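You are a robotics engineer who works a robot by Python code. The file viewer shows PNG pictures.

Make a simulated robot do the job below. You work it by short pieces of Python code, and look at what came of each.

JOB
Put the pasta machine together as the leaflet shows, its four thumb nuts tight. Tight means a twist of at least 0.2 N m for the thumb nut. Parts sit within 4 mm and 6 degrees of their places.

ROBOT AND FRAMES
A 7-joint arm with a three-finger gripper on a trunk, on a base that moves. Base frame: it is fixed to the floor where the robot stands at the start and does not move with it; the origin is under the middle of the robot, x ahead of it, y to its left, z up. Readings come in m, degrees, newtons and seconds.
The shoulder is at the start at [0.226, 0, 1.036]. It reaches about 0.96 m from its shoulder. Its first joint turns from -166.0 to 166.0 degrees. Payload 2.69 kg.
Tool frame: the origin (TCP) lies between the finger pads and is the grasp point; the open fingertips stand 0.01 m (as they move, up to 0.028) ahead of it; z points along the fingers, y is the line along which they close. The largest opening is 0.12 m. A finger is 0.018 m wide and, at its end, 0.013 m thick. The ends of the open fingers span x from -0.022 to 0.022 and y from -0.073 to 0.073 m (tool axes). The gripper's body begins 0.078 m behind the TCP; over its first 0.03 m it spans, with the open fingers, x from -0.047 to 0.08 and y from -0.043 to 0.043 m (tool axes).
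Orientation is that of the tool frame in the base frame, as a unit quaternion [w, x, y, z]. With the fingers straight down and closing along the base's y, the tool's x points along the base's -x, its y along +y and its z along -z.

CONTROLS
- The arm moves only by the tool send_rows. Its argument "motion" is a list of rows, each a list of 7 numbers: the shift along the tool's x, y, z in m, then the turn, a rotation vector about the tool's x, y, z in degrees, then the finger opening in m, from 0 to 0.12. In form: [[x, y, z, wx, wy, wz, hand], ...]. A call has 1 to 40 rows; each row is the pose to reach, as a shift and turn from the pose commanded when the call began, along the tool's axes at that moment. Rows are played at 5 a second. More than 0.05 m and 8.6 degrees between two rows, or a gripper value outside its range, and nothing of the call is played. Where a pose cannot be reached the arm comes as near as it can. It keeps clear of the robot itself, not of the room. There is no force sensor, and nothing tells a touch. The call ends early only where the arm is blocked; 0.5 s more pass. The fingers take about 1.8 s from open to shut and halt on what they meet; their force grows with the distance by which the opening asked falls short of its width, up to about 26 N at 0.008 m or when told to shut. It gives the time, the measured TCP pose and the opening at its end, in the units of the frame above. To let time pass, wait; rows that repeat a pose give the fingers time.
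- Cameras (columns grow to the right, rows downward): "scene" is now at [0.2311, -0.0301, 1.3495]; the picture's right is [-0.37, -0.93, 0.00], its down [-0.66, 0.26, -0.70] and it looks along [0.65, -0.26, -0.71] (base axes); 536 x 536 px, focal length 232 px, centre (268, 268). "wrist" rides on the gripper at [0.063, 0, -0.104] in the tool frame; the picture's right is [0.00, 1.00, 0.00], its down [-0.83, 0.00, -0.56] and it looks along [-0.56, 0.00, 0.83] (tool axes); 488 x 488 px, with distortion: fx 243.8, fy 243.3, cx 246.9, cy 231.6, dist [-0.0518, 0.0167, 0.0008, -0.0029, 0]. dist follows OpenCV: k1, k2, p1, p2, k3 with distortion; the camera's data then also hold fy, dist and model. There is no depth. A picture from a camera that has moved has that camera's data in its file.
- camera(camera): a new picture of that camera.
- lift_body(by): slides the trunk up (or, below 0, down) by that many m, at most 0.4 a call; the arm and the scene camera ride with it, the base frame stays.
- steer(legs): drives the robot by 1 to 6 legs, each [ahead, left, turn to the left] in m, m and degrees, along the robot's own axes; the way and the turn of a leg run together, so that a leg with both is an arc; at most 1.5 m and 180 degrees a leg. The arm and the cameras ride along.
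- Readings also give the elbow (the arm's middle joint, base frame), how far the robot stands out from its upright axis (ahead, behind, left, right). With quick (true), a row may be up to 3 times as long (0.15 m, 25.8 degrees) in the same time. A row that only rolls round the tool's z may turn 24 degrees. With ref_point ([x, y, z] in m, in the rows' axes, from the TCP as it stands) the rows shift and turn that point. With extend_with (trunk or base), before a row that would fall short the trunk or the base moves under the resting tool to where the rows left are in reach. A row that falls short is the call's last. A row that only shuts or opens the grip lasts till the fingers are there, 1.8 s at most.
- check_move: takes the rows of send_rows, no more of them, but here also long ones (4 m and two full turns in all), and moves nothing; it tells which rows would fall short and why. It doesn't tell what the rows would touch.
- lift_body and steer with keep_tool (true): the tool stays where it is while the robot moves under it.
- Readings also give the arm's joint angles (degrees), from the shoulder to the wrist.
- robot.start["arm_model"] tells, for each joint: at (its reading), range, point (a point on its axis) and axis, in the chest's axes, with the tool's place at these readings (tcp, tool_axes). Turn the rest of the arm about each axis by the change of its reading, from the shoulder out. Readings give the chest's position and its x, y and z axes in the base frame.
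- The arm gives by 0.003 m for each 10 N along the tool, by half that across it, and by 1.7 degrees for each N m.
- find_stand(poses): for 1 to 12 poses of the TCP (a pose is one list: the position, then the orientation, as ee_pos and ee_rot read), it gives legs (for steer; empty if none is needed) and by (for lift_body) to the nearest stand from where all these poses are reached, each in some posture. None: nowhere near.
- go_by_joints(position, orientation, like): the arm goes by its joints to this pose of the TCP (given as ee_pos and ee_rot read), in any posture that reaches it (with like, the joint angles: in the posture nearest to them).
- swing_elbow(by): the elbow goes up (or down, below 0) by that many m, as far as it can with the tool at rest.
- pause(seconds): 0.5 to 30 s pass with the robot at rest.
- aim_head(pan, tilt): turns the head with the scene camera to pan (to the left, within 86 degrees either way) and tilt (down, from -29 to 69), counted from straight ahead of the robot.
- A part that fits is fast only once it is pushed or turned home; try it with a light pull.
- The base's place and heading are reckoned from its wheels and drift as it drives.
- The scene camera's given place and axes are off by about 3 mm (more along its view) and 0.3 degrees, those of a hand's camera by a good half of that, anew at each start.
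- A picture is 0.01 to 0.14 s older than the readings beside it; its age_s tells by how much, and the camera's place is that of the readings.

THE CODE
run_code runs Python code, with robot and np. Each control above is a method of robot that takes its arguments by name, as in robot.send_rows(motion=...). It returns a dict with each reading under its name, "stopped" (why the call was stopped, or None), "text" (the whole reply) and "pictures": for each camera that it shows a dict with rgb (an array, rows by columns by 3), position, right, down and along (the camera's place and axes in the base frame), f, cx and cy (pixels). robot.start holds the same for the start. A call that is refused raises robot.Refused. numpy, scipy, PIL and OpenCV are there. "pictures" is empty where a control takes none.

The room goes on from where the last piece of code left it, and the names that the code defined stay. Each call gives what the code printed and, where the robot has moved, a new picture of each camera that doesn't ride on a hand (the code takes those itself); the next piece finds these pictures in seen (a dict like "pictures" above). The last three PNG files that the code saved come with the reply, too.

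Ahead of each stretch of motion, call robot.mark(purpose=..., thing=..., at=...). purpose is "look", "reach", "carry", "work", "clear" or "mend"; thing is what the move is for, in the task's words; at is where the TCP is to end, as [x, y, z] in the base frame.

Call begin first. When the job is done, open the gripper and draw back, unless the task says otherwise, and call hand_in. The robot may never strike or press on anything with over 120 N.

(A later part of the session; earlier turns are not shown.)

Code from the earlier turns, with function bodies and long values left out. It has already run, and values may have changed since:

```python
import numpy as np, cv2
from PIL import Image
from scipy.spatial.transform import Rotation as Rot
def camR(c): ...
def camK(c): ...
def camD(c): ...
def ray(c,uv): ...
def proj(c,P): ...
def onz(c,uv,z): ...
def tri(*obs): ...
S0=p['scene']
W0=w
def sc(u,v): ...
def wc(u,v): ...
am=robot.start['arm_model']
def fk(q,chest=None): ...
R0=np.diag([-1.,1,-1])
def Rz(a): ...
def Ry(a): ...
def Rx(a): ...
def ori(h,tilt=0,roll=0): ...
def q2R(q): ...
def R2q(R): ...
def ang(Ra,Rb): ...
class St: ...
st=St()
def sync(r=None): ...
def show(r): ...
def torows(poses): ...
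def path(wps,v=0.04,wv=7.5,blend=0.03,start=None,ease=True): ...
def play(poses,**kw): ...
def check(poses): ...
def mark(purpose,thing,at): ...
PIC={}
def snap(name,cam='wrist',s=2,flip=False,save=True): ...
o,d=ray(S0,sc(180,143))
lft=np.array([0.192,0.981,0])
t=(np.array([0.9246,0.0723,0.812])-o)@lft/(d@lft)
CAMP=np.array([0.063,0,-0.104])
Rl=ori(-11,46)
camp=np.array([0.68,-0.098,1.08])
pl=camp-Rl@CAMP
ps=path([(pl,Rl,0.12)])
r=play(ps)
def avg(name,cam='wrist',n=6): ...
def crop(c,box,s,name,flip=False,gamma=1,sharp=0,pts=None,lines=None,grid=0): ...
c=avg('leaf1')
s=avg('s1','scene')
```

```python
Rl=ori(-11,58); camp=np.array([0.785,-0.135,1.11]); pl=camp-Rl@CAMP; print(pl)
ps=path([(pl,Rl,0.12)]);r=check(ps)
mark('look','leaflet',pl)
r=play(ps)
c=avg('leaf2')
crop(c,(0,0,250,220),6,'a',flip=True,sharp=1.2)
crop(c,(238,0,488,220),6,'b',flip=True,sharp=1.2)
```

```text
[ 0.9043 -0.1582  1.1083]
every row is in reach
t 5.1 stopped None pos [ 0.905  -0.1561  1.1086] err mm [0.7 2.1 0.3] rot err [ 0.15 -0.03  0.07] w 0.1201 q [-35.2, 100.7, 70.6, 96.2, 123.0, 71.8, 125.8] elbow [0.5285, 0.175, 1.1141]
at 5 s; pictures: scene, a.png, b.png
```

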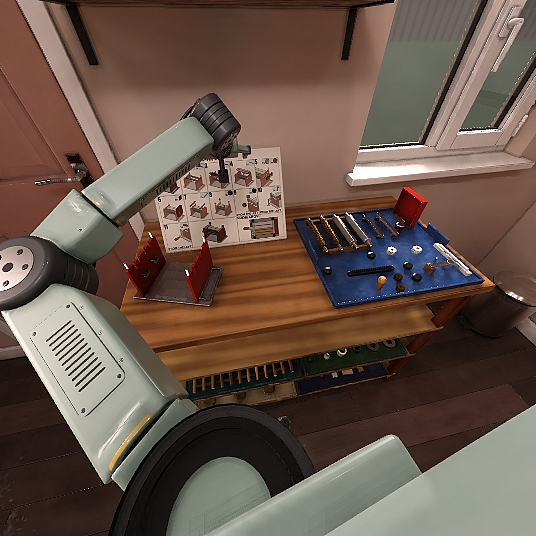

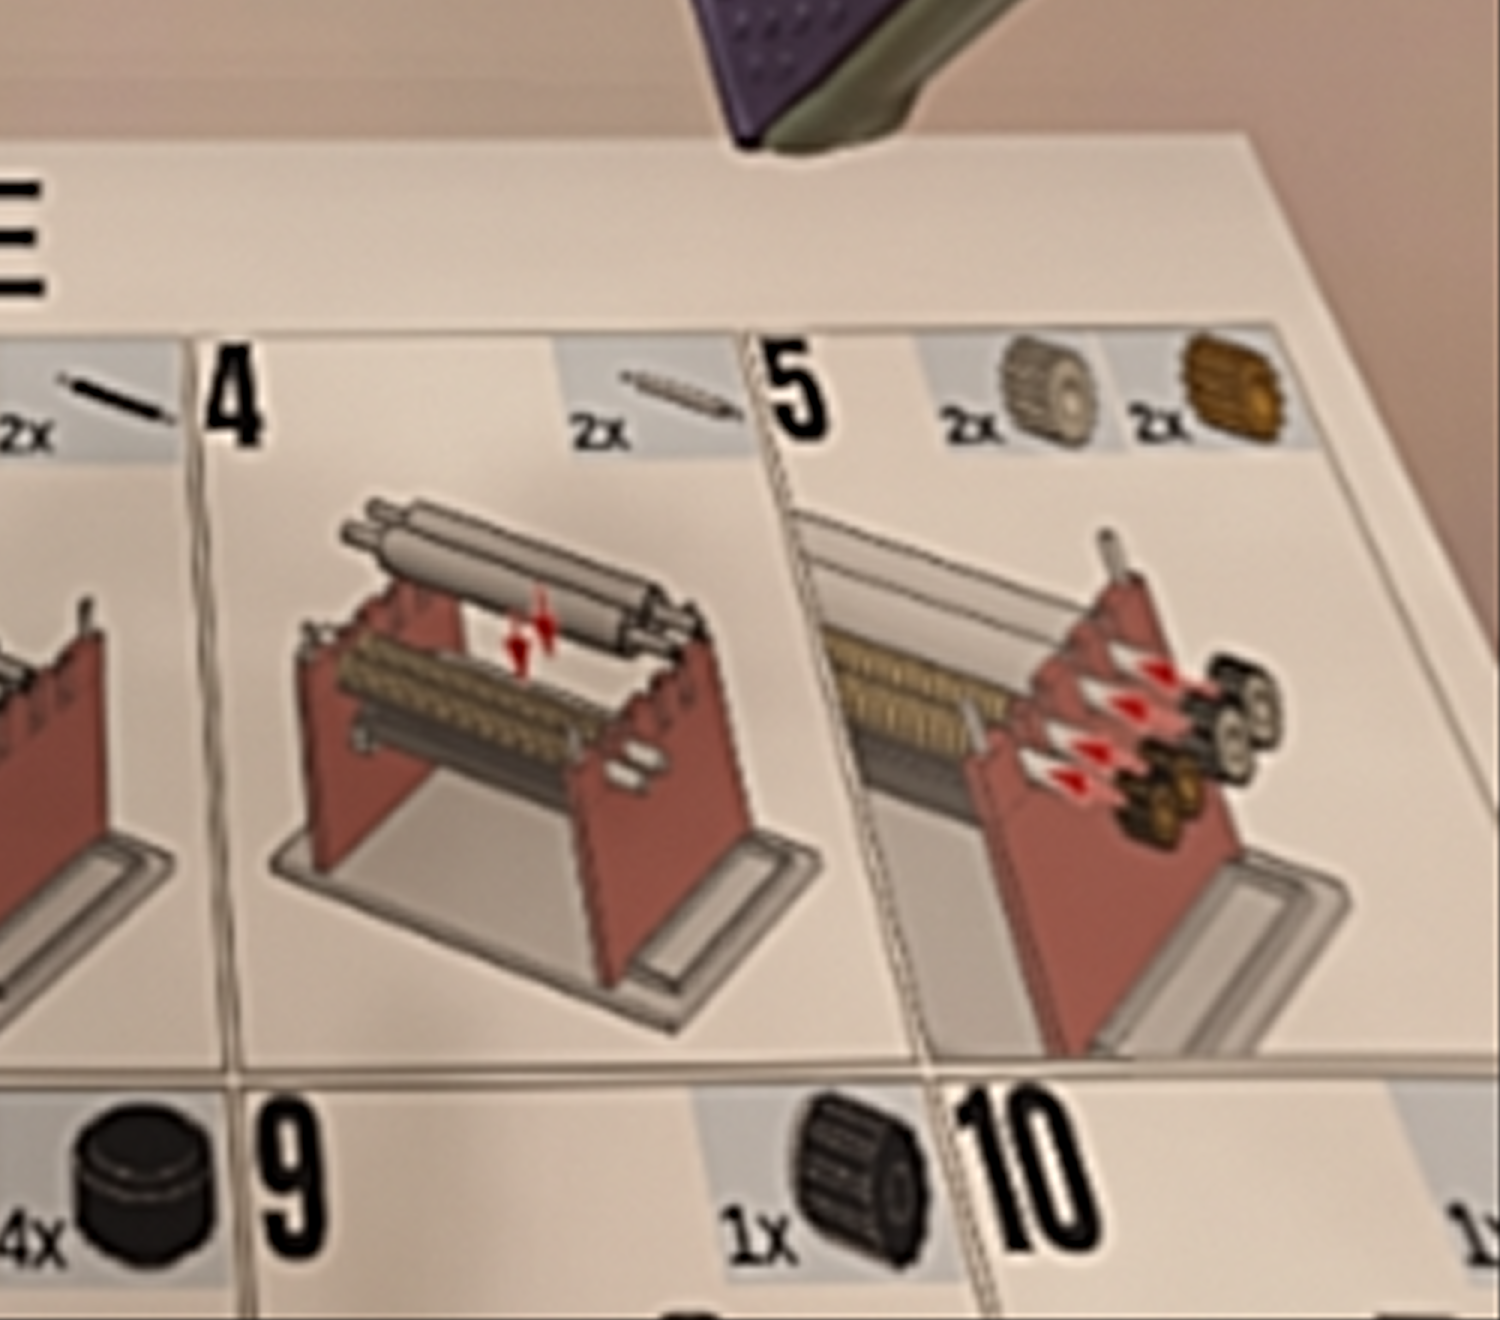

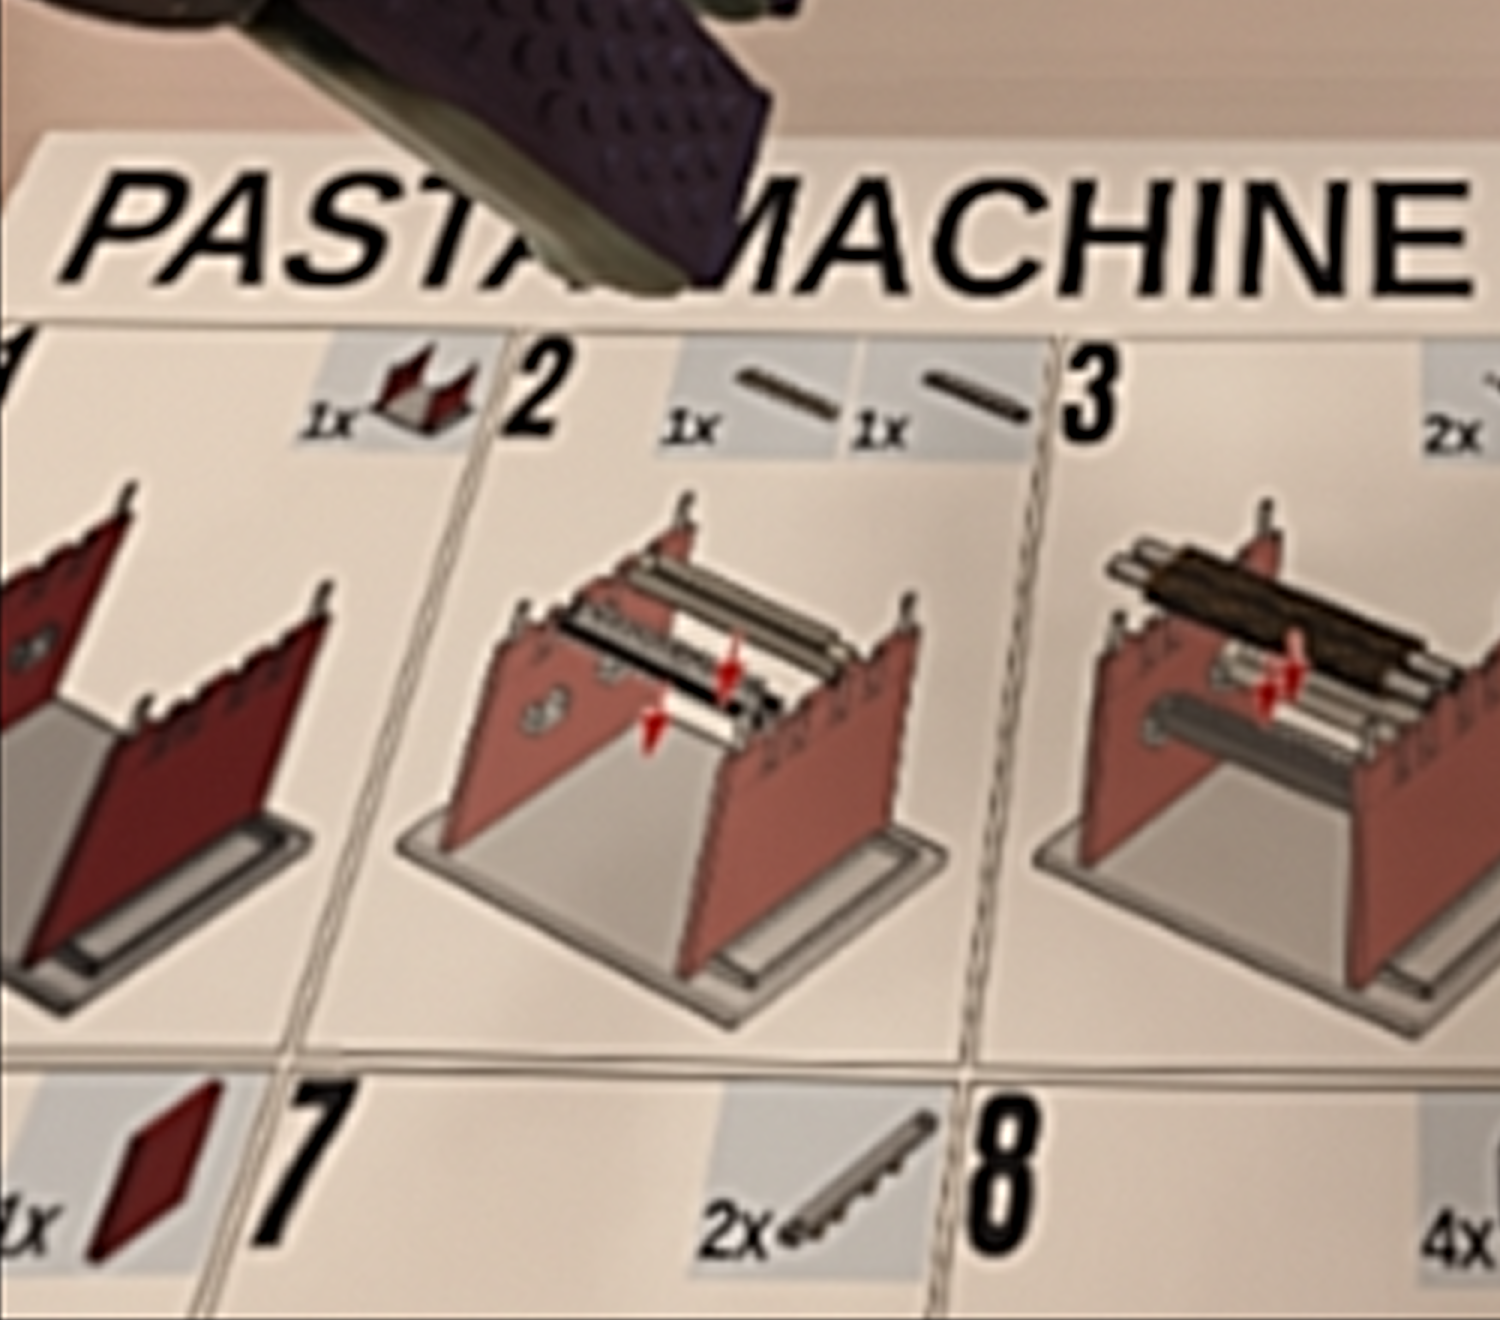

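```python
c=PIC['leaf1']
def fl3(u,v): return (487-(u/3-1/3),487-(v/3-1/3))
bl=onz(c,fl3(91,1431),0.814);br=onz(c,fl3(1366,1438),0.814);print(bl,br)
c2=PIC['leaf2']
tr,e=tri((c2,(249.5-1246/6,219.5-132/6)),(PIC['s1'],(110+1187/7-.43,140+49/7-.43)));print(tr,e)
ex=(br-bl)/np.linalg.norm(br-bl);ey=tr-br;ey-=ex*(ey@ex);H=np.linalg.norm(ey);ey/=H;print(np.linalg.norm(br-bl),H)
def rect(c,o,ex,ey,x0,x1,y0,y1,res,name=None,sharp=1.0,gamma=1):
    xs=np.arange(x0,x1,res);ys=np.arange(y1,y0,-res);X,Y=np.meshgrid(xs,ys)
    P=o+X[...,None]*ex+Y[...,None]*ey;uv=proj(c,P.reshape(-1,3)).reshape(*X.shape,2).astype(np.float32)
    a=c.get('f32',c['rgb'].astype(np.float32));a=a+sharp*(a-cv2.GaussianBlur(a,(0,0),1.2))
    b=cv2.remap(a,uv[...,0],uv[...,1],cv2.INTER_CUBIC);b=(255*(np.clip(b,0,255)/255)**gamma).astype(np.uint8)
    if name: Image.fromarray(b).save(name+'.png')
    return b
rect(c,bl,ex,ey,0.24,0.44,0.0,0.19,0.00015,'a')
rect(c,bl,ex,ey,0.0,0.24,0.0,0.19,0.00018,'b')
s=PIC['s1']
def s7(u,v): return (110+u/7-.43,140+v/7-.43)
for n,uv in dict(FL=(162,1103),FR=(702,1158),BR=(800,886)).items(): print(n,onz(s,s7(*uv),0.82))
for n,uv in dict(FL=(230,1097),FR=(610,1137),BR=(722,885),BL=(390,852)).items(): print(n,onz(s,s7(*uv),0.82))
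for z in (0.93,0.94,0.95,0.96):
  print(z,[onz(s,s7(*uv),z) for n,uv in dict(FL=(122,900),FR=(545,942),BR=(662,710),BL=(290,682)).items()])
```

```text
[0.9075 0.0756 0.814 ] [ 0.8287 -0.3505  0.814 ]
[ 0.9674 -0.3642  1.0866] [1.5, 1.5]
0.4332805518734859 0.3059004761949308
FL [0.7488 0.1769 0.82  ]
FR [ 0.6404 -0.021   0.82  ]
BR [ 0.7743 -0.0944  0.82  ]
FL [0.7418 0.1512 0.82  ]
FR [0.6642 0.0109 0.82  ]
BR [ 0.7883 -0.0613  0.82  ]
BL [0.8679 0.0787 0.82  ]
0.93 [array([0.7453, 0.1479, 0.93  ]), array([0.6674, 0.0092, 0.93  ]), array([ 0.7814, -0.0539,  0.93  ]), array([0.8573, 0.0861, 0.93  ])]
0.94 [array([0.733 , 0.1437, 0.94  ]), array([0.657 , 0.0083, 0.94  ]), array([ 0.7683, -0.0534,  0.94  ]), array([0.8424, 0.0833, 0.94  ])]
0.95 [array([0.7207, 0.1394, 0.95  ]), array([0.6466, 0.0073, 0.95  ]), array([ 0.7551, -0.0528,  0.95  ]), array([0.8274, 0.0806, 0.95  ])]
0.96 [array([0.7084, 0.1352, 0.96  ]), array([0.6362, 0.0064, 0.96  ]), array([ 0.742 , -0.0522,  0.96  ]), array([0.8125, 0.0778, 0.96  ])]
at 5 s; pictures: a.png, b.png
```

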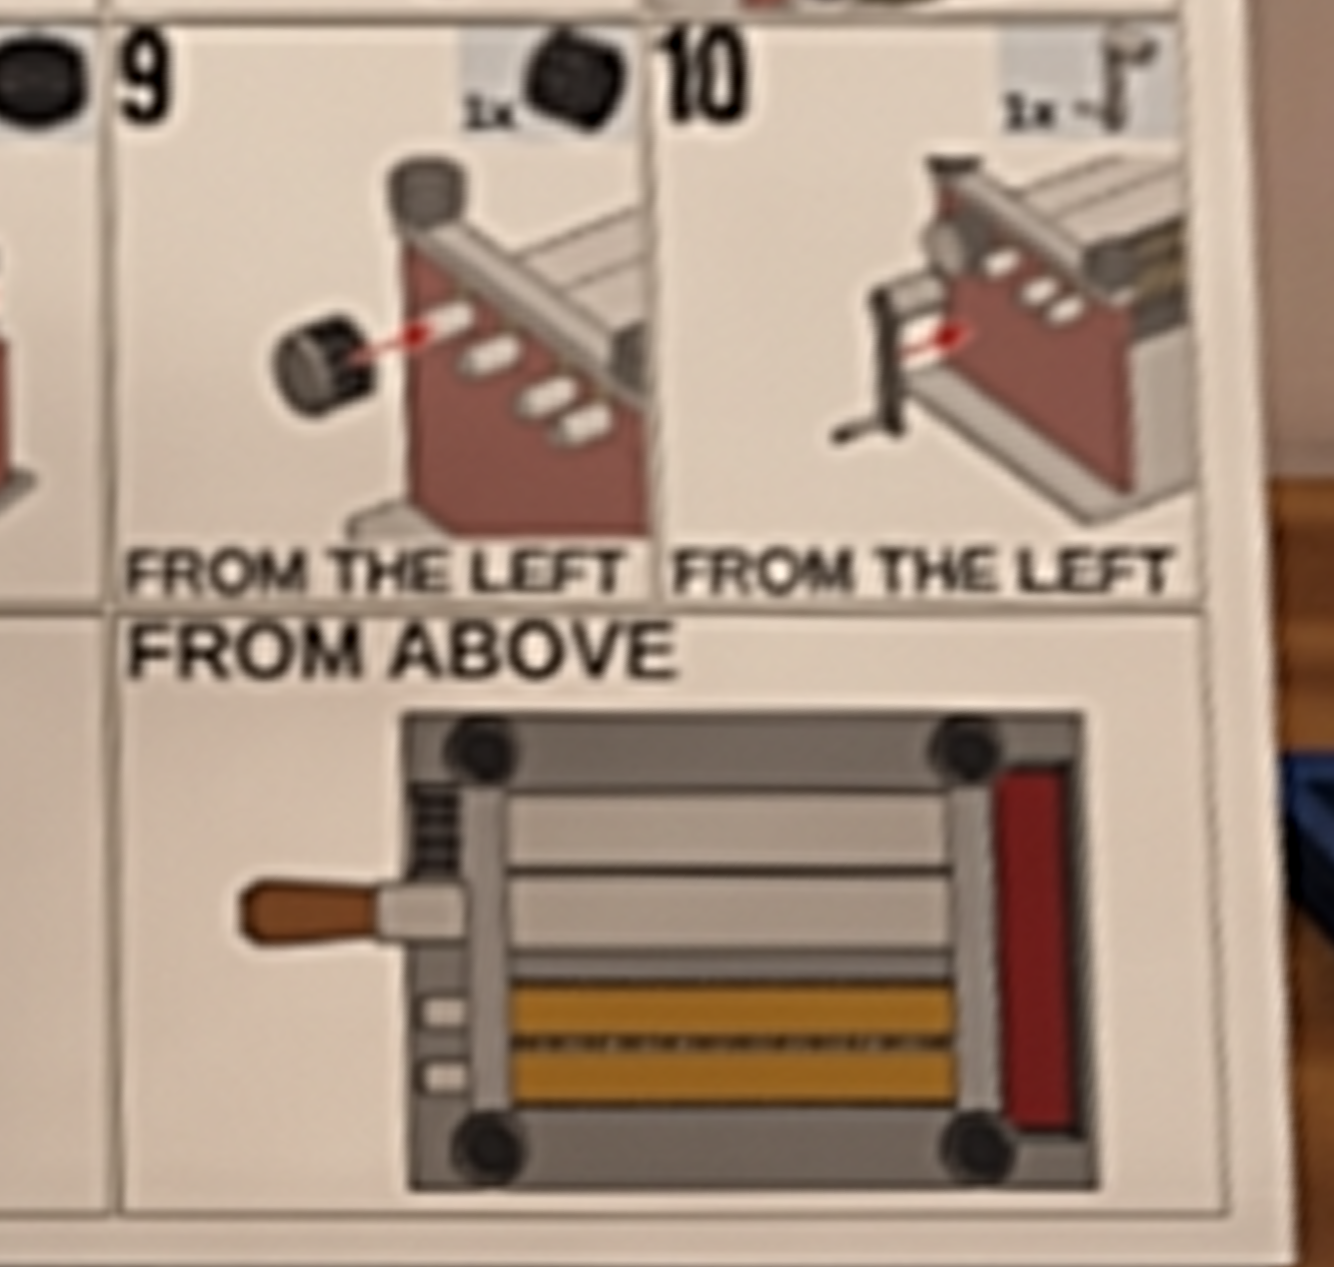

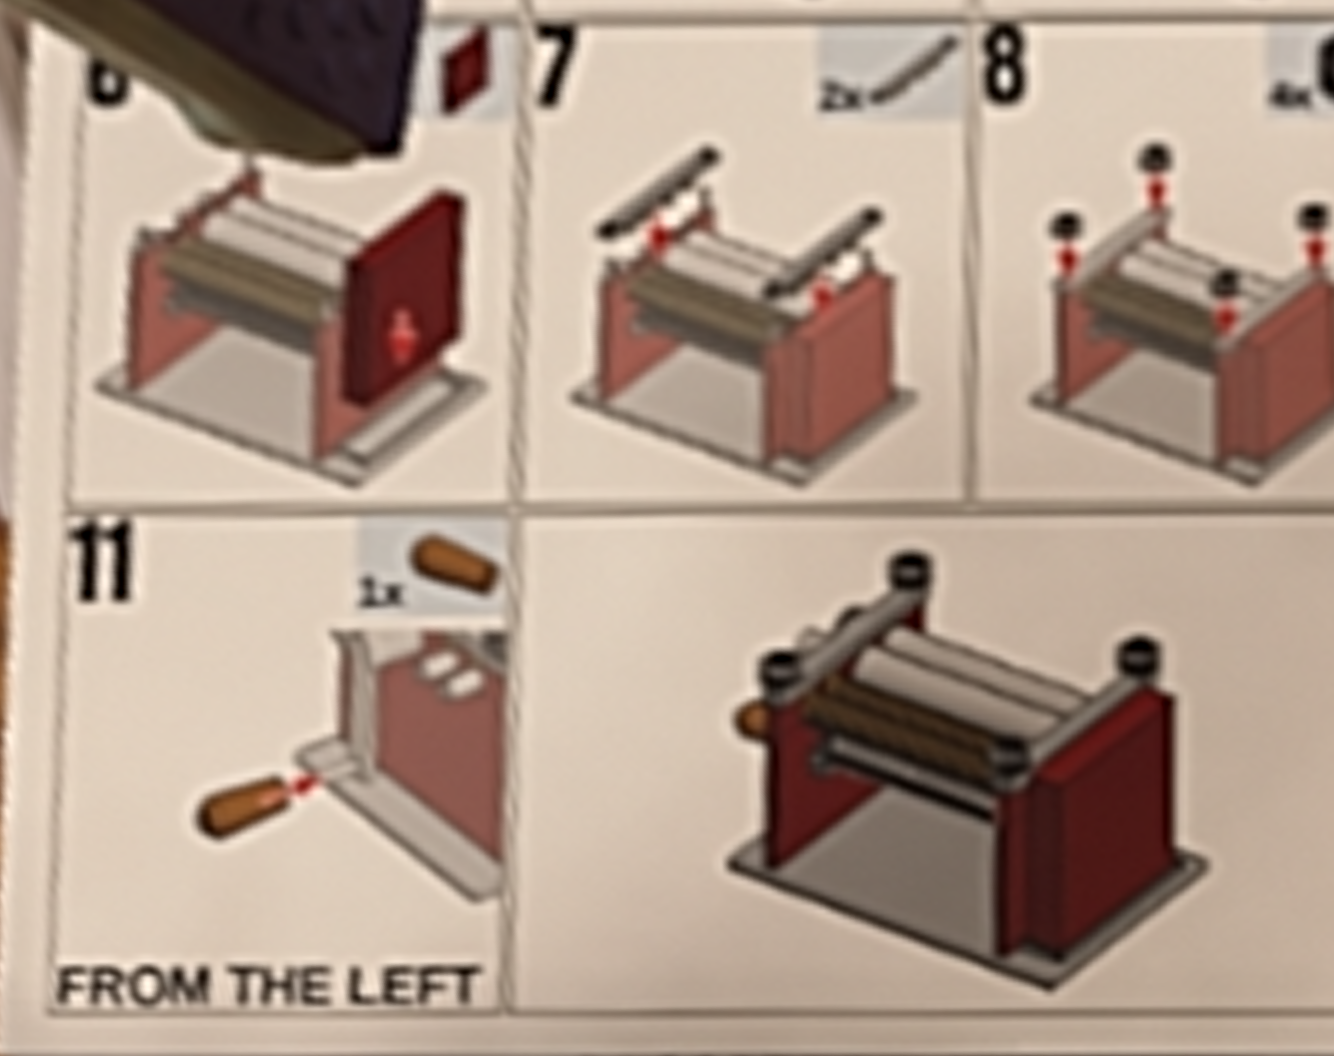

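```python
def c7(u,v): return (285+u/7-.43,175+v/7-.43)
parts=dict(nutA=((300,660),.84),nutB=((603,550),.84),nutC=((862,625),.84),nutD=((923,703),.84),gw1=((750,515),.84),gw2=((926,508),.84),gb1=((793,705),.84),gb2=((808,783),.84),grip=((682,722),.87),dial=((806,342),.845),
 combL=((443,690),.83),combR=((765,650),.83),scrB=((1055,480),.83),scrF=((1295,692),.83),c1B=((163,300),.845),c1F=((292,528),.845),c2B=((255,290),.845),c2F=((394,515),.845),r1B=((345,277),.845),r1F=((500,503),.845),r2B=((433,265),.845),r2F=((603,492),.845),
 b1B=((552,277),.84),b1F=((690,418),.84),b2B=((648,267),.84),b2F=((787,408),.84),covB=((848,85),.935),covF=((975,188),.935),crankH=((1160,600),.85),crankP=((1030,630),.85))
PP={k:onz(s,c7(*v[0]),v[1]) for k,v in parts.items()}
for k in PP: print(k,PP[k])
LIM=np.array(am['range'])
AX=np.array(am['axis']);AX=AX/np.linalg.norm(AX,axis=1)[:,None];PT=np.array(am['point']);Q0=np.array(am['at'])
def rotm(a,t):
    K=np.array([[0,-a[2],a[1]],[a[2],0,-a[0]],[-a[1],a[0],0]]);return np.eye(3)+np.sin(t)*K+(1-np.cos(t))*K@K
def fkj(q):
    R=np.eye(3);t=np.zeros(3);ps=[];axs=[]
    for i in range(7):
        ps.append(R@PT[i]+t);axs.append(R@AX[i]);Ri=rotm(AX[i],np.radians(q[i]-Q0[i]));t=t+R@(PT[i]-Ri@PT[i]);R=R@Ri
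    p=R@np.array(am['tcp'])+t;ps=np.array(ps);axs=np.array(axs)
    return p,R@R0,ps,np.vstack([np.cross(axs,p-ps).T,axs.T])
MID=LIM.mean(1);HALF=(LIM[:,1]-LIM[:,0])/2
def ik(p,R,q,it=60,k=1.0):
    q=np.array(q,float)
    for i in range(it):
        pp,RR,ps,J=fkj(q);e=np.r_[p-pp,Rot.from_matrix(R@RR.T).as_rotvec()]
        W=np.diag([1,1,1,.3,.3,.3]);Jw=W@J;Ji=Jw.T@np.linalg.inv(Jw@Jw.T+1e-4*np.eye(6))
        dq=Ji@(W@e);x=(q-MID)/HALF;n=np.linalg.svd(J)[2][-1]
        if i<it-8: dq+=-k*0.15*n*(n@(x**7))
        m=np.abs(dq).max();dq*=min(1,0.3/max(m,1e-9));q=np.clip(q+np.degrees(dq),LIM[:,0],LIM[:,1])
    pp,RR,ps,J=fkj(q)
    return q,np.linalg.norm(p-pp)+0.3*np.radians(ang(R,RR)),ps
def ikw(p,R,q,sh,hd):
    Rb=Rz(hd);ch=np.array(sh)-Rb@np.array([0.1,0,0]);q,e,ps=ik(Rb.T@(np.array(p)-ch),Rb.T@R,q)
    return q,e,ps@Rb.T+ch
MC=np.array([0.765,0.045,0.812]);MH=-119
def M(x,y,z): return MC+Rz(MH)@np.array([x,y,z])
def Rax(z,x): z=np.array(z,float);z/=np.linalg.norm(z);x=np.array(x,float);x-=z*(x@z);x/=np.linalg.norm(x);return np.array([x,np.cross(z,x),z]).T
XM=Rz(MH)[:,0];YM=Rz(MH)[:,1]
tests=dict(scr=((0.56,-0.79,.85),ori(-10)),comb=((0.58,-0.52,.85),ori(-100)),cov=((0.77,-0.82,1.0),ori(-10)),nutA=((0.62,-0.38,.86),ori(-10)),gb2=((0.5,-0.55,.86),ori(-10)),
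 mach=(M(0,0.04,0.17),ori(61)),studBL=(M(-.08,.065,.19),ori(30)),gearR=(M(.12,.04,.105),Rax(-XM,-YM)),gearF=(M(.16,-.04,.105),Rax(-XM,-YM)),gearR2=(M(.12,.04,.105),Rax(-XM,YM)),gearF2=(M(.16,-.04,.105),Rax(-XM,YM)))
for side in (1,-1):
  for sh in [(0.32,-0.30),(0.33,-0.36),(0.36,-0.38),(0.28,-0.30),(0.36,-0.25)]:
    print(side,sh)
    for n,(p_,R_) in tests.items():
        az=np.degrees(np.arctan2(p_[1]-sh[1],p_[0]-sh[0]))+10
        best=None
        for q7 in(-90,90):
          q,e,ps=ikw(p_,R_,[-az-40*side,105,70*side,100,80*side,80,q7],(*sh,1.036),-10)
          if best is None or e<best[1]-1e-3: best=(q,e,ps)
        q,e,ps=best
        print('   ',n,round(e,3),np.round(q).astype(int),np.round(ps[3],2))
```

```text
-0.4592  0.845 ]
c1F [ 0.6968 -0.4231  0.845 ]
c2B [ 0.8782 -0.5116  0.845 ]
c2F [ 0.6869 -0.473   0.845 ]
r1B [ 0.8708 -0.5655  0.845 ]
r1F [ 0.6755 -0.5251  0.845 ]
r2B [ 0.8628 -0.6188  0.845 ]
r2F [ 0.6639 -0.5763  0.845 ]
b1B [ 0.8334 -0.68    0.84  ]
b1F [ 0.6995 -0.6618  0.84  ]
b2B [ 0.8216 -0.7377  0.84  ]
b2F [ 0.6877 -0.7141  0.84  ]
covB [ 0.817  -0.8294  0.935 ]
covF [ 0.7089 -0.8051  0.935 ]
crankH [ 0.5069 -0.7516  0.85  ]
crankP [ 0.5142 -0.6822  0.85  ]
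1 (0.32, -0.3)
    scr 0.0 [ 7 99 91 93 81 89 80] [ 0.65 -0.44  1.09]
    comb 0.002 [-37  94  83 134  82  93 172] [ 0.66 -0.17  1.06]
    cov 0.0 [ 25 107  91  28  81 104 127] [ 0.58 -0.53  1.14]
    nutA 0.0 [-66 100  82 139  77  87 106] [ 0.55 -0.03  1.1 ]
    gb2 0.0 [-27 100  82 140  77  87  67] [ 0.67 -0.23  1.1 ]
    mach 0.0 [-85 108  85  77  73  99 115] [0.44 0.02 1.15]
    studBL 0.0 [-69 108  88  45  78 104 162] [ 0.53 -0.03  1.15]
    gearR 0.009 [-55 124 137 137 141 115 114] [ 0.56 -0.09  1.22]
    gearF 0.079 [-51 124 147 147 136 115  97] [ 0.57 -0.11  1.21]
    gearR2 0.01 [-56 124 137 137 141 115 -66] [ 0.56 -0.09  1.22]
    gearF2 0.079 [-51 124 147 147 136 115 -83] [ 0.57 -0.11  1.21]
1 (0.33, -0.36)
    scr 0.0 [ -1  99  90 106  81  88  76] [ 0.68 -0.45  1.09]
    comb 0.019 [-48  89  80 142  82  97 172] [ 0.64 -0.17  1.04]
    cov 0.0 [  6 109  89  57  74 101 115] [ 0.65 -0.49  1.16]
    nutA 0.0 [-79 100  81 143  77  88 116] [ 0.49 -0.04  1.1 ]
    gb2 0.021 [-38 100  79 147  75  87  69] [ 0.66 -0.22  1.11]
    mach 0.0 [-85 108  87  69  74  99 124] [ 0.45 -0.04  1.15]
    studBL 0.033 [-62 106  89  22  85 105 172] [ 0.57 -0.11  1.14]
    gearR 0.0 [-70 121 134 137 156 113 122] [ 0.51 -0.09  1.2 ]
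    gearF 0.031 [-74 124 141 147 159 115 112] [ 0.49 -0.09  1.21]
    gearR2 0.0 [-71 120 133 137 157 113 -57] [ 0.51 -0.09  1.2 ]
    gearF2 0.03 [-75 124 141 147 159 115 -67] [ 0.48 -0.09  1.21]
1 (0.36, -0.38)
    scr 0.0 [ -3  99  89 112  81  88  70] [ 0.71 -0.46  1.09]
    comb 0.017 [-52  91  79 147  80  95 172] [ 0.65 -0.17  1.05]
    cov 0.0 [  1 110  86  69  73 100 108] [ 0.69 -0.48  1.16]
    nutA 0.011 [-86 100  79 147  76  88 117] [ 0.48 -0.05  1.1 ]
    gb2 0.089 [-40 100  76 147  74  87  64] [ 0.68 -0.23  1.11]
    mach 0.0 [-90 108  86  72  74  99 126] [ 0.45 -0.05  1.15]
    studBL 0.021 [-70 106  88  32  83 105 172] [ 0.56 -0.1   1.14]
    gearR 0.0 [-76 122 135 141 160 113 122] [ 0.51 -0.1   1.2 ]
    gearF 0.052 [-79 124 145 147 164 115 111] [ 0.49 -0.09  1.21]
    gearR2 0.0 [-77 121 134 141 161 113 -57] [ 0.51 -0.09  1.2 ]
    gearF2 0.052 [-79 124 145 147 164 115 -69] [ 0.49 -0.09  1.21]
1 (0.28, -0.3)
    scr 0.0 [ 6 98 91 88 82 89 86] [ 0.61 -0.43  1.09]
    comb 0.015 [ -39  119   95  129   70   69 -172] [ 0.58 -0.18  1.21]
    cov 0.02 [ 32 106  90   9  88 105 139] [ 0.51 -0.56  1.13]
    nutA 0.0 [-64 100  84 133  78  88 111] [ 0.52 -0.03  1.1 ]
    gb2 0.0 [-30 100  83 135  78  87  75] [ 0.62 -0.21  1.1 ]
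    mach 0.0 [-77 108  87  67  74  99 117] [0.45 0.   1.15]
    studBL 0.025 [-50 106  90  13  86 106 172] [ 0.57 -0.1   1.14]
    gearR 0.0 [-57 120 133 130 144 115 121] [ 0.52 -0.08  1.2 ]
    gearF 0.064 [-55 124 141 145 139 115 105] [ 0.52 -0.09  1.21]
    gearR2 0.001 [-57 120 133 130 145 115 -59] [ 0.52 -0.08  1.19]
    gearF2 0.063 [-55 124 141 145 139 115 -75] [ 0.52 -0.09  1.21]
1 (0.36, -0.25)
    scr 0.0 [17 98 92 85 82 89 78] [ 0.66 -0.44  1.09]
    comb 0.0 [-26  96  84 133  82  91 163] [ 0.71 -0.18  1.08]
    cov 0.008 [ 35 106  88  18  87 106 126] [ 0.58 -0.52  1.14]
    nutA 0.0 [-56 100  81 143  77  87  93] [ 0.63 -0.02  1.11]
    gb2 0.0 [-14 100  83 136  78  87  58] [ 0.72 -0.26  1.1 ]
    mach 0.0 [-91 108  81  92  71  98 105] [0.45 0.08 1.16]
    studBL 0.0 [-80 109  84  69  74 102 149] [0.51 0.06 1.15]
    gearR 0.079 [-41 124 143 143 125 115  99] [ 0.64 -0.11  1.21]
    gearF 0.118 [-34 124 147 147 116 115  80] [ 0.66 -0.14  1.21]
    gearR2 0.079 [-41 124 143 143 125 115 -81] [ 0.64 -0.11  1.21]
    gearF2 0.118 [ -34  124  147  147  116  115 -100] [ 0.66 -0.14  1.21]
-1 (0.32, -0.3)
    scr 0.0 [ 100  108 -100   93  -72   79  170] [ 0.24 -0.64  1.14]
    comb 0.0 [ 98 100 -85 134 -80  87 -54] [ 0.24 -0.65  1.1 ]
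    cov 0.0 [ 53 109 -99  28 -74 103 155] [ 0.5  -0.59  1.15]
    nutA 0.0 [  76  100  -82  139  -78   88 -116] [ 0.38 -0.65  1.1 ]
    gb2 0.0 [ 115   96  -81  140  -79   91 -154] [ 0.14 -0.61  1.08]
    mach 0.0 [  -4  105  -81   77  -77  102 -167] [ 0.67 -0.3   1.14]
    studBL 0.0 [ -22  108  -90   45  -77  103 -152] [ 0.65 -0.19  1.15]
    gearR 0.0 [  66   49 -100  137 -115   23 -100] [ 0.42 -0.55  0.8 ]
    gearF 0.061 [  84   44 -116  147 -125   29  -99] [ 0.33 -0.54  0.77]
    gearR2 0.0 [  67   47  -99  137 -113   25   77] [ 0.41 -0.54  0.79]
    gearF2 0.061 [  85   43 -117  147 -124   30   80] [ 0.33 -0.54  0.76]
-1 (0.33, -0.36)
    scr 0.012 [ 102  119 -106  106  -64   68  172] [ 0.24 -0.67  1.2 ]
    comb 0.0 [ 95 100 -83 142 -79  86 -43] [ 0.27 -0.71  1.1 ]
    cov 0.0 [  66  115 -101   57  -63   96  170] [ 0.45 -0.67  1.18]
    nutA 0.0 [  67  100  -81  143  -77   87 -104] [ 0.44 -0.7   1.1 ]
    gb2 0.02 [ 114   97  -78  147  -76   90 -144] [ 0.16 -0.68  1.09]
    mach 0.0 [ -14  106  -83   69  -78  102 -167] [ 0.67 -0.3   1.14]
    studBL 0.0 [ -38  107  -92   22  -82  105 -159] [ 0.62 -0.16  1.14]
    gearR 0.0 [  59   32  -96  137 -128   36  -99] [ 0.43 -0.52  0.73]
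    gearF 0.052 [  81   30 -122  147 -141   39  -95] [ 0.36 -0.52  0.71]
    gearR2 0.0 [  59   30  -95  137 -127   38   79] [ 0.42 -0.51  0.72]
    gearF2 0.052 [  81   29 -122  147 -140   40   84] [ 0.36 -0.52  0.71]
-1 (0.36, -0.38)
    scr 0.015 [ 108  121 -105  112  -64   66  172] [ 0.24 -0.67  1.22]
    comb 0.013 [ 98 100 -81 147 -78  86 -39] [ 0.28 -0.73  1.1 ]
    cov 0.007 [  73  120 -102   69  -58   91  172] [ 0.43 -0.69  1.21]
    nutA 0.011 [ 66 100 -79 147 -76  87 -97] [ 0.48 -0.71  1.11]
    gb2 0.086 [ 120   96  -76  147  -75   91 -144] [ 0.16 -0.68  1.08]
    mach 0.0 [ -15  106  -83   72  -77  101 -162] [ 0.7  -0.31  1.14]
    studBL 0.0 [ -36  108  -92   32  -79  104 -151] [ 0.65 -0.2   1.14]
    gearR 0.0 [  63   24 -102  141 -134   42 -101] [ 0.43 -0.5   0.7 ]
    gearF 0.098 [  83   29 -132  147 -152   40  -90] [ 0.38 -0.54  0.71]
    gearR2 0.0 [  64   22 -102  141 -134   43   77] [ 0.43 -0.49  0.7 ]
    gearF2 0.098 [  84   29 -132  147 -151   40   89] [ 0.38 -0.53  0.71]
-1 (0.28, -0.3)
    scr 0.0 [  93  108 -102   88  -71   79  171] [ 0.23 -0.64  1.14]
    comb 0.0 [ 91 100 -86 129 -80  87 -53] [ 0.24 -0.65  1.1 ]
    cov 0.023 [ 48 107 -94  23 -80 104 155] [ 0.49 -0.58  1.14]
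    nutA 0.0 [  71  100  -84  133  -78   88 -118] [ 0.37 -0.64  1.1 ]
    gb2 0.0 [ 107   97  -82  135  -79   91 -151] [ 0.15 -0.63  1.09]
    mach 0.013 [  -7  104  -81   67  -80  103 -172] [ 0.63 -0.28  1.13]
    studBL 0.001 [ -38  106  -88   11  -89  106 -171] [ 0.57 -0.11  1.14]
    gearR 0.0 [  60   54  -96  130 -109   19 -102] [ 0.41 -0.56  0.82]
    gearF 0.0 [  76   44 -108  145 -121   28  -99] [ 0.33 -0.54  0.77]
    gearR2 0.0 [  60   51  -95  130 -108   21   75] [ 0.41 -0.55  0.81]
    gearF2 0.0 [  76   42 -108  145 -120   30   79] [ 0.33 -0.53  0.76]
-1 (0.36, -0.25)
    scr 0.0 [102 104 -98  85 -75  83 161] [ 0.26 -0.59  1.12]
    comb 0.0 [108 100 -85 133 -80  87 -65] [ 0.22 -0.58  1.1 ]
    cov 0.008 [ 54 107 -93  18 -82 105 145] [ 0.55 -0.54  1.14]
    nutA 0.0 [  89   99  -81  143  -77   88 -126] [ 0.34 -0.61  1.1 ]
    gb2 0.0 [ 123   94  -81  136  -80   93 -167] [ 0.14 -0.54  1.07]
    mach 0.0 [   6  105  -78   92  -74  101 -162] [ 0.7  -0.31  1.14]
    studBL 0.0 [  -7  109  -85   69  -74  101 -141] [ 0.7  -0.23  1.16]
    gearR 0.0 [  78   64 -108  143  -98   11 -112] [ 0.41 -0.57  0.87]
    gearF 0.155 [  91   71 -122  147 -110    6 -106] [ 0.32 -0.58  0.9 ]
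    gearR2 0.0 [  79   60 -107  143  -97   16   66] [ 0.4  -0.56  0.85]
    gearF2 0.155 [  92   69 -122  147 -106    8   69] [ 0.32 -0.58  0.89]
at 5 s; pictures: none, as the robot has not moved
```

```python
W0['ee_p']=np.array(robot.start['ee_pos']);W0['ee_R']=q2R(robot.start['ee_rot']);PIC['w0']=W0
for n in('w0','leaf1','leaf2'):
    c=PIC[n];print(n,c['ee_R'].T@(c['position']-c['ee_p']));print(camR(c)@c['ee_R'])
print(st.last['text'])
pp,RR,ps,J=fkj(st.last['joint angles']);print(pp+np.array(st.last['chest position']))
for k in PP: print(k,PP[k])
```

```text
w0 [ 0.0636 -0.0016 -0.1049]
[[ 0.0063  1.      0.0006]
 [-0.8318  0.0056 -0.5551]
 [-0.5551  0.0031  0.8318]]
leaf1 [ 0.0627 -0.0033 -0.1034]
[[ 0.0068  1.     -0.0003]
 [-0.831   0.0055 -0.5562]
 [-0.5562  0.004   0.8311]]
leaf2 [ 0.0644 -0.0023 -0.105 ]
[[ 0.0054  1.      0.0011]
 [-0.8305  0.0051 -0.5571]
 [-0.5571  0.002   0.8306]]
time: 5.1
ee_pos: [0.905, -0.1561, 1.1086]
ee_rot: [0.483, 0.084, 0.871, -0.045]
gripper_width: 0.1201
joint angles: [-35.2, 100.7, 70.6, 96.2, 123.0, 71.8, 125.8]
elbow: [0.5285, 0.175, 1.1141]
joints allow a turn about the tool's z of: [50.0, -330.0]
trunk travel left (down, up): [-0.613, 0.0]
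robot x, y, heading: [-0.0002, -0.0017, 0.4]
stands out: [0.937, 0.306, 0.306, 0.306]
chest position: [0.1265, 0.0, 1.0362]
chest axes: [[1.0, 0.0001, -0.0001], [-0.0001, 1.0, 0.0], [0.0001, 0.0, 1.0]]
head pan, tilt: [-21.8, 45.5]
[ 0.9046 -0.1557  1.1072]
nutA [ 0.6245 -0.3834  0.84  ]
nutB [ 0.6339 -0.5538  0.84  ]
nutC [ 0.5501 -0.6282  0.84  ]
nutD [ 0.5038 -0.6161  0.84  ]
gw1 [ 0.6281 -0.6358  0.84  ]
gw2 [ 0.6007 -0.7181  0.84  ]
gb1 [ 0.5235 -0.5638  0.84  ]
gb2 [ 0.4874 -0.5378  0.84  ]
grip [ 0.5155 -0.4848  0.87  ]
dial [ 0.7251 -0.7595  0.845 ]
combL [ 0.5932 -0.4386  0.83  ]
combR [ 0.5602 -0.5874  0.83  ]
scrB [ 0.6004 -0.8085  0.83  ]
scrF [ 0.4538 -0.7839  0.83  ]
c1B [ 0.8884 -0.4592  0.845 ]
c1F [ 0.6968 -0.4231  0.845 ]
c2B [ 0.8782 -0.5116  0.845 ]
c2F [ 0.6869 -0.473   0.845 ]
r1B [ 0.8708 -0.5655  0.845 ]
r1F [ 0.6755 -0.5251  0.845 ]
r2B [ 0.8628 -0.6188  0.845 ]
r2F [ 0.6639 -0.5763  0.845 ]
b1B [ 0.8334 -0.68    0.84  ]
b1F [ 0.6995 -0.6618  0.84  ]
b2B [ 0.8216 -0.7377  0.84  ]
b2F [ 0.6877 -0.7141  0.84  ]
covB [ 0.817  -0.8294  0.935 ]
covF [ 0.7089 -0.8051  0.935 ]
crankH [ 0.5069 -0.7516  0.85  ]
crankP [ 0.5142 -0.6822  0.85  ]
at 5 s; pictures: none, as the robot has not moved
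```

```python
pl=np.array([0.45,-0.50,1.02]);Rl=ori(-10)
ps=path([(pl,Rl,0.12)]);r=check(ps)
mark('reach','scraper',pl+[0.10,-0.29,0])
r=play(ps)
c=avg('tray1',n=4);s=avg('s2','scene',n=4)
crop(c,(0,40,488,350),3.2,'a',flip=True,sharp=1,gamma=0.8)
print(c['position'],st.p+st.R@CAMP)
```

```text
every row is in reach
t 8.8 stopped None pos [ 0.4515 -0.5001  1.0223] err mm [ 1.5 -0.1  2.3] rot err [ 0.09 -0.24 -0.1 ] w 0.1201 q [22.8, 107.8, 76.7, 81.3, 73.9, 105.5, 81.6] elbow [0.5277, -0.1633, 1.1535]
[ 0.3901 -0.4905  1.1257] [ 0.388  -0.4891  1.124 ]
at 9 s; pictures: scene, a.png
```

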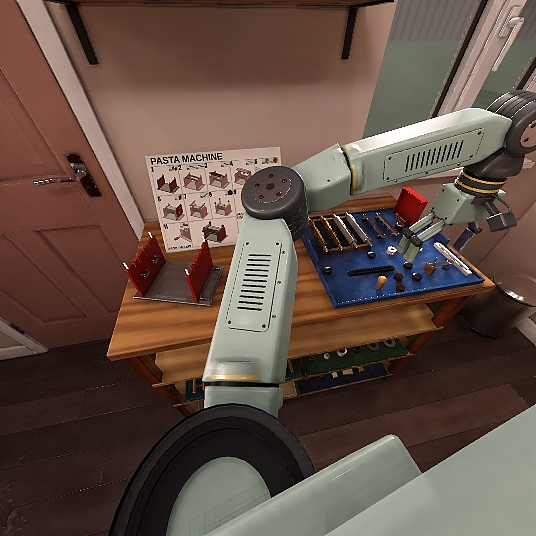

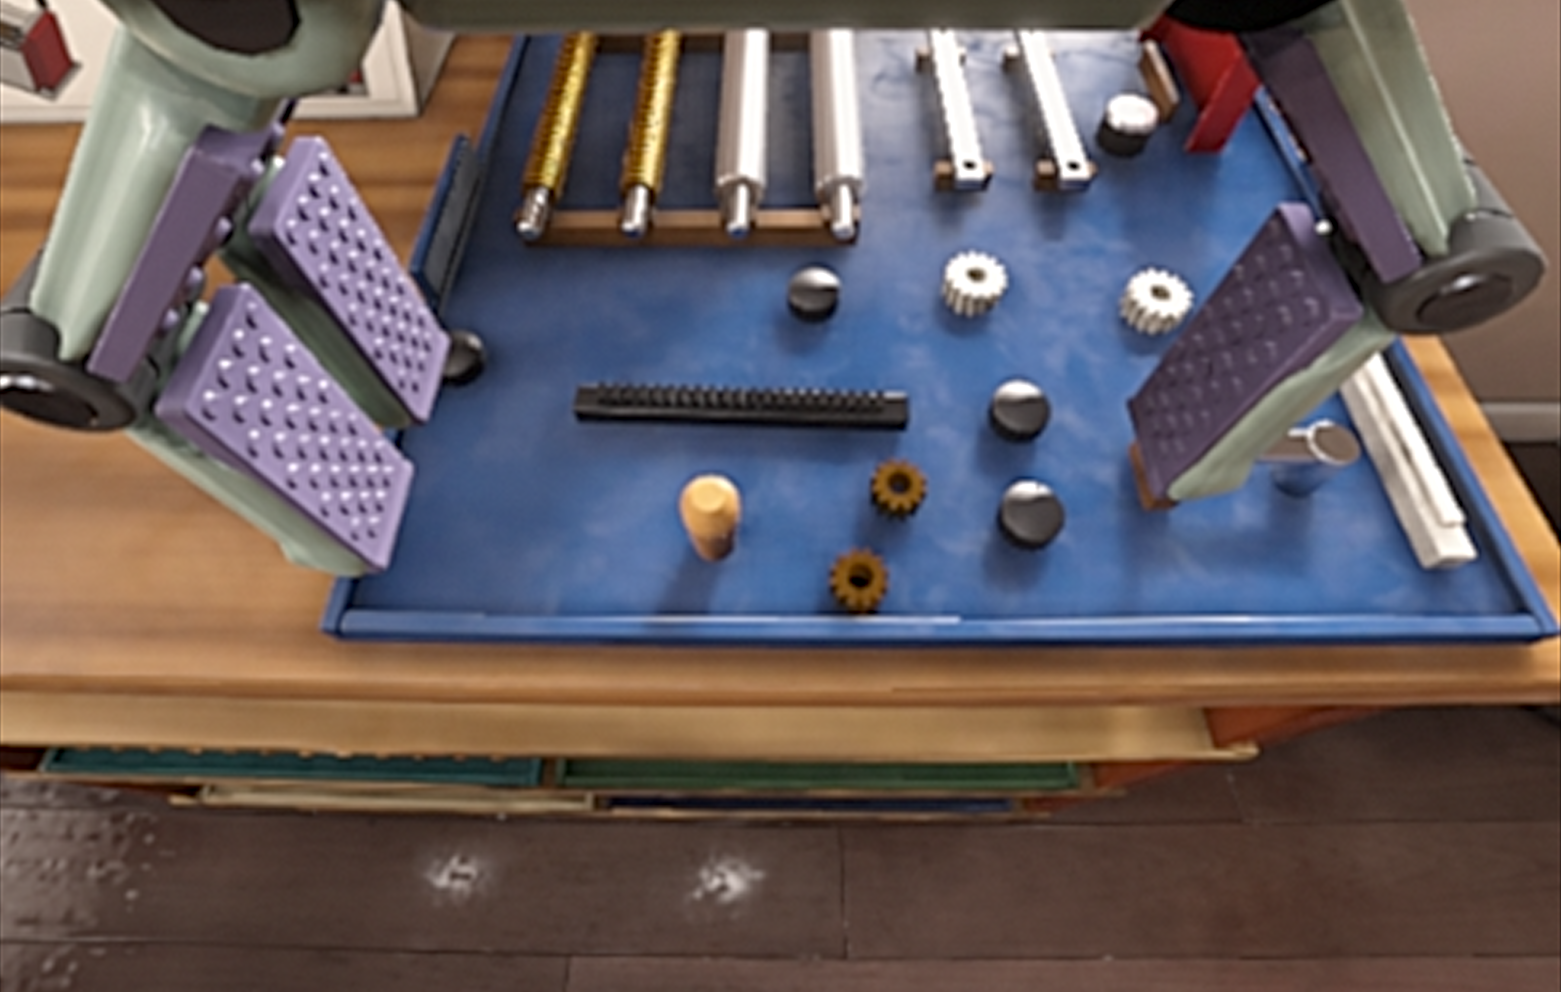

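```python
r=robot.steer(legs=[[0.10,-0.29,0]]);st.p=st.p+np.array([0.10,-0.29,0]);show(r);print(r['text'])
sync(r)
c=avg('scr1',n=4)
crop(c,(0,40,488,350),3.2,'a',flip=True,sharp=1,gamma=0.9)
```

```text
t 11.8 stopped None pos [ 0.5488 -0.779   1.0231] err mm [-1.2 11.   3.1] rot err [-0.13 -0.22  0.24] w 0.1201 q [22.6, 107.7, 76.5, 81.5, 73.9, 105.3, 81.6] elbow [0.6235, -0.4408, 1.1549]
time: 11.8
ee_pos: [0.5488, -0.779, 1.0231]
ee_rot: [0.002, 0.085, 0.996, -0.001]
gripper_width: 0.1201
joint angles: [22.6, 107.7, 76.5, 81.5, 73.9, 105.3, 81.6]
elbow: [0.6235, -0.4408, 1.1549]
trunk travel left (down, up): [-0.612, 0.001]
robot x, y, heading: [0.0929, -0.278, 0.4]
stands out: [0.596, 0.306, 0.306, 0.582]
chest position: [0.2221, -0.2784, 1.036]
chest axes: [[1.0, 0.0035, -0.0001], [-0.0035, 1.0, 0.0002], [0.0001, -0.0002, 1.0]]
head pan, tilt: [-21.8, 45.5]
at 12 s; pictures: scene, a.png
```

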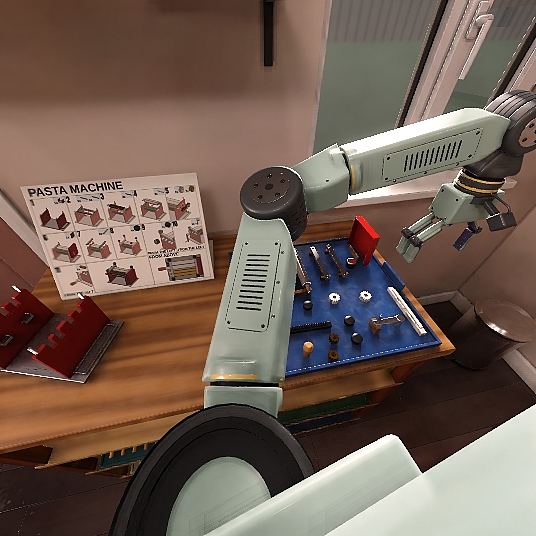

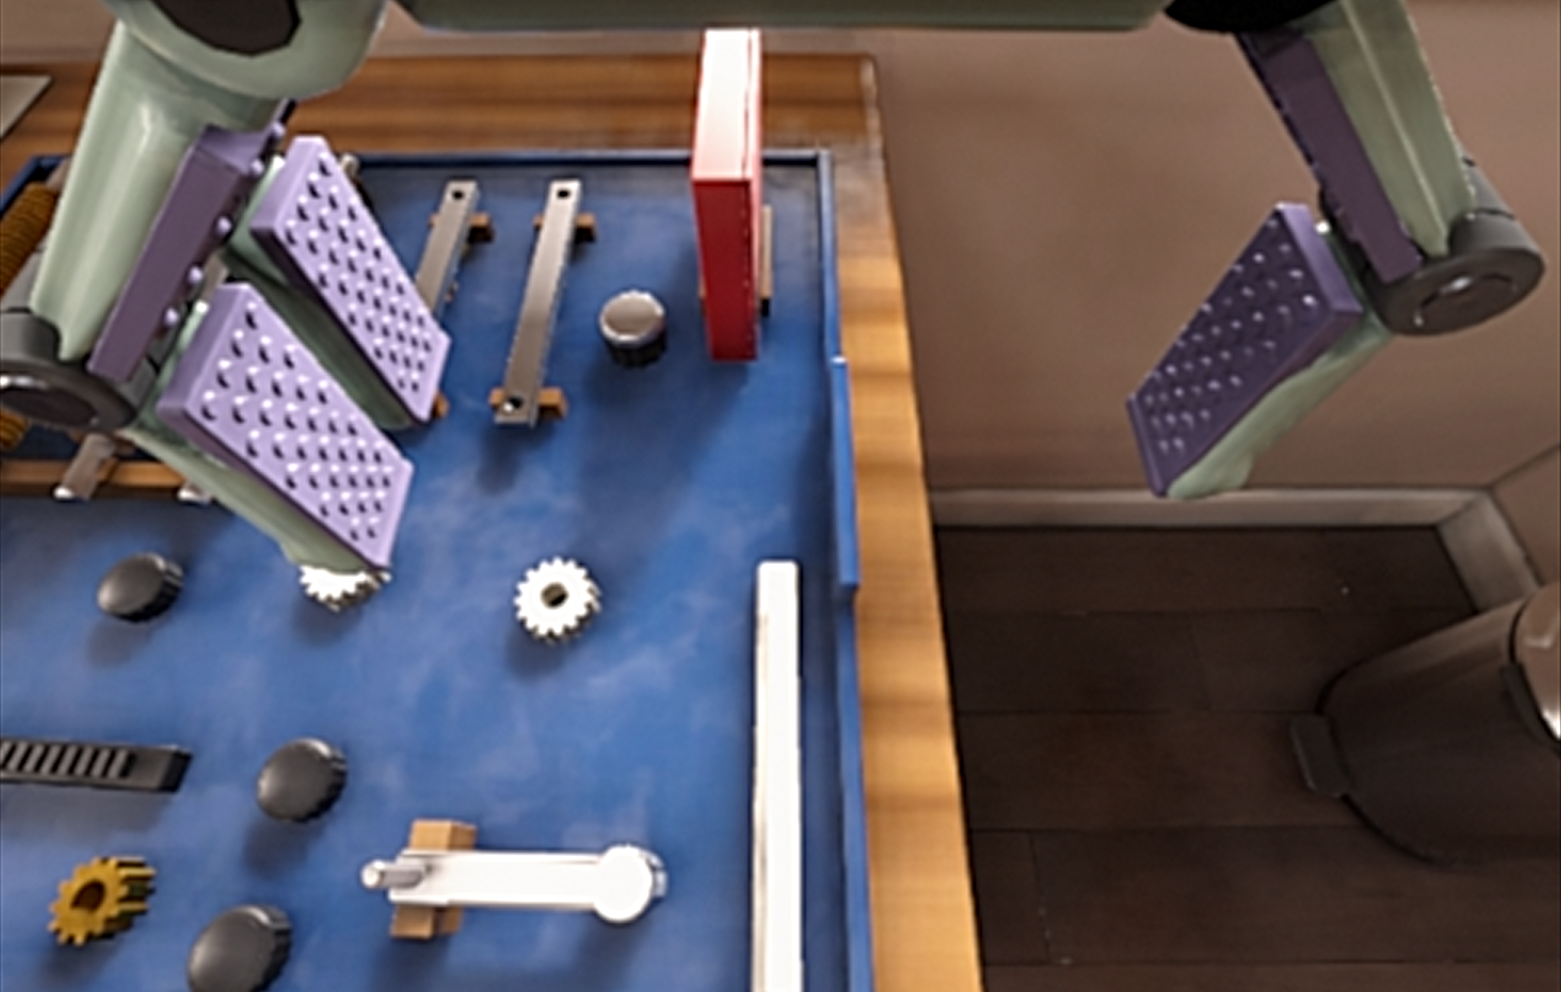

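```python
r=robot.aim_head(pan=0,tilt=54);show(r)
s=avg('s3','scene',n=4)
crop(s,(20,130,200,310),7,'b',gamma=0.8,grid=10)
c=PIC['scr1']
def toolcam(c,pos=CAMP,R=None):
    d=dict(c);R=np.array([[0,1,0],[-.8311,0,-.5561],[-.5561,0,.8311]]) if R is None else R
    d.update(position=np.array(pos),right=R[0],down=R[1],along=R[2]);return d
tc=toolcam(c)
def padlines(w,zt,L=0.04):
    out=[]
    for y,xs in((-w/2,(-.009,.009)),(w/2,(-.022,-.004)),(w/2,(.004,.022))):
        out.append(np.array([[xs[0],y,zt-L],[xs[0],y,zt],[xs[1],y,zt],[xs[1],y,zt-L]]))
    return out
a=crop(tc,(60,160,170,320),7,None,grid=10,lines=padlines(.12,.01));b=crop(tc,(330,160,440,320),7,None,grid=10,lines=padlines(.12,.01))
Image.fromarray(np.hstack([a,b])).save('a.png')
```

```text
t 13.1 stopped None pos [ 0.5488 -0.7791  1.0232] err mm [ 0.  -0.1  0.1] rot err [0. 0. 0.] w 0.1201 q [22.6, 107.7, 76.5, 81.5, 73.9, 105.3, 81.6] elbow [0.6235, -0.4408, 1.1549]
at 13 s; pictures: scene, b.png, a.png
```

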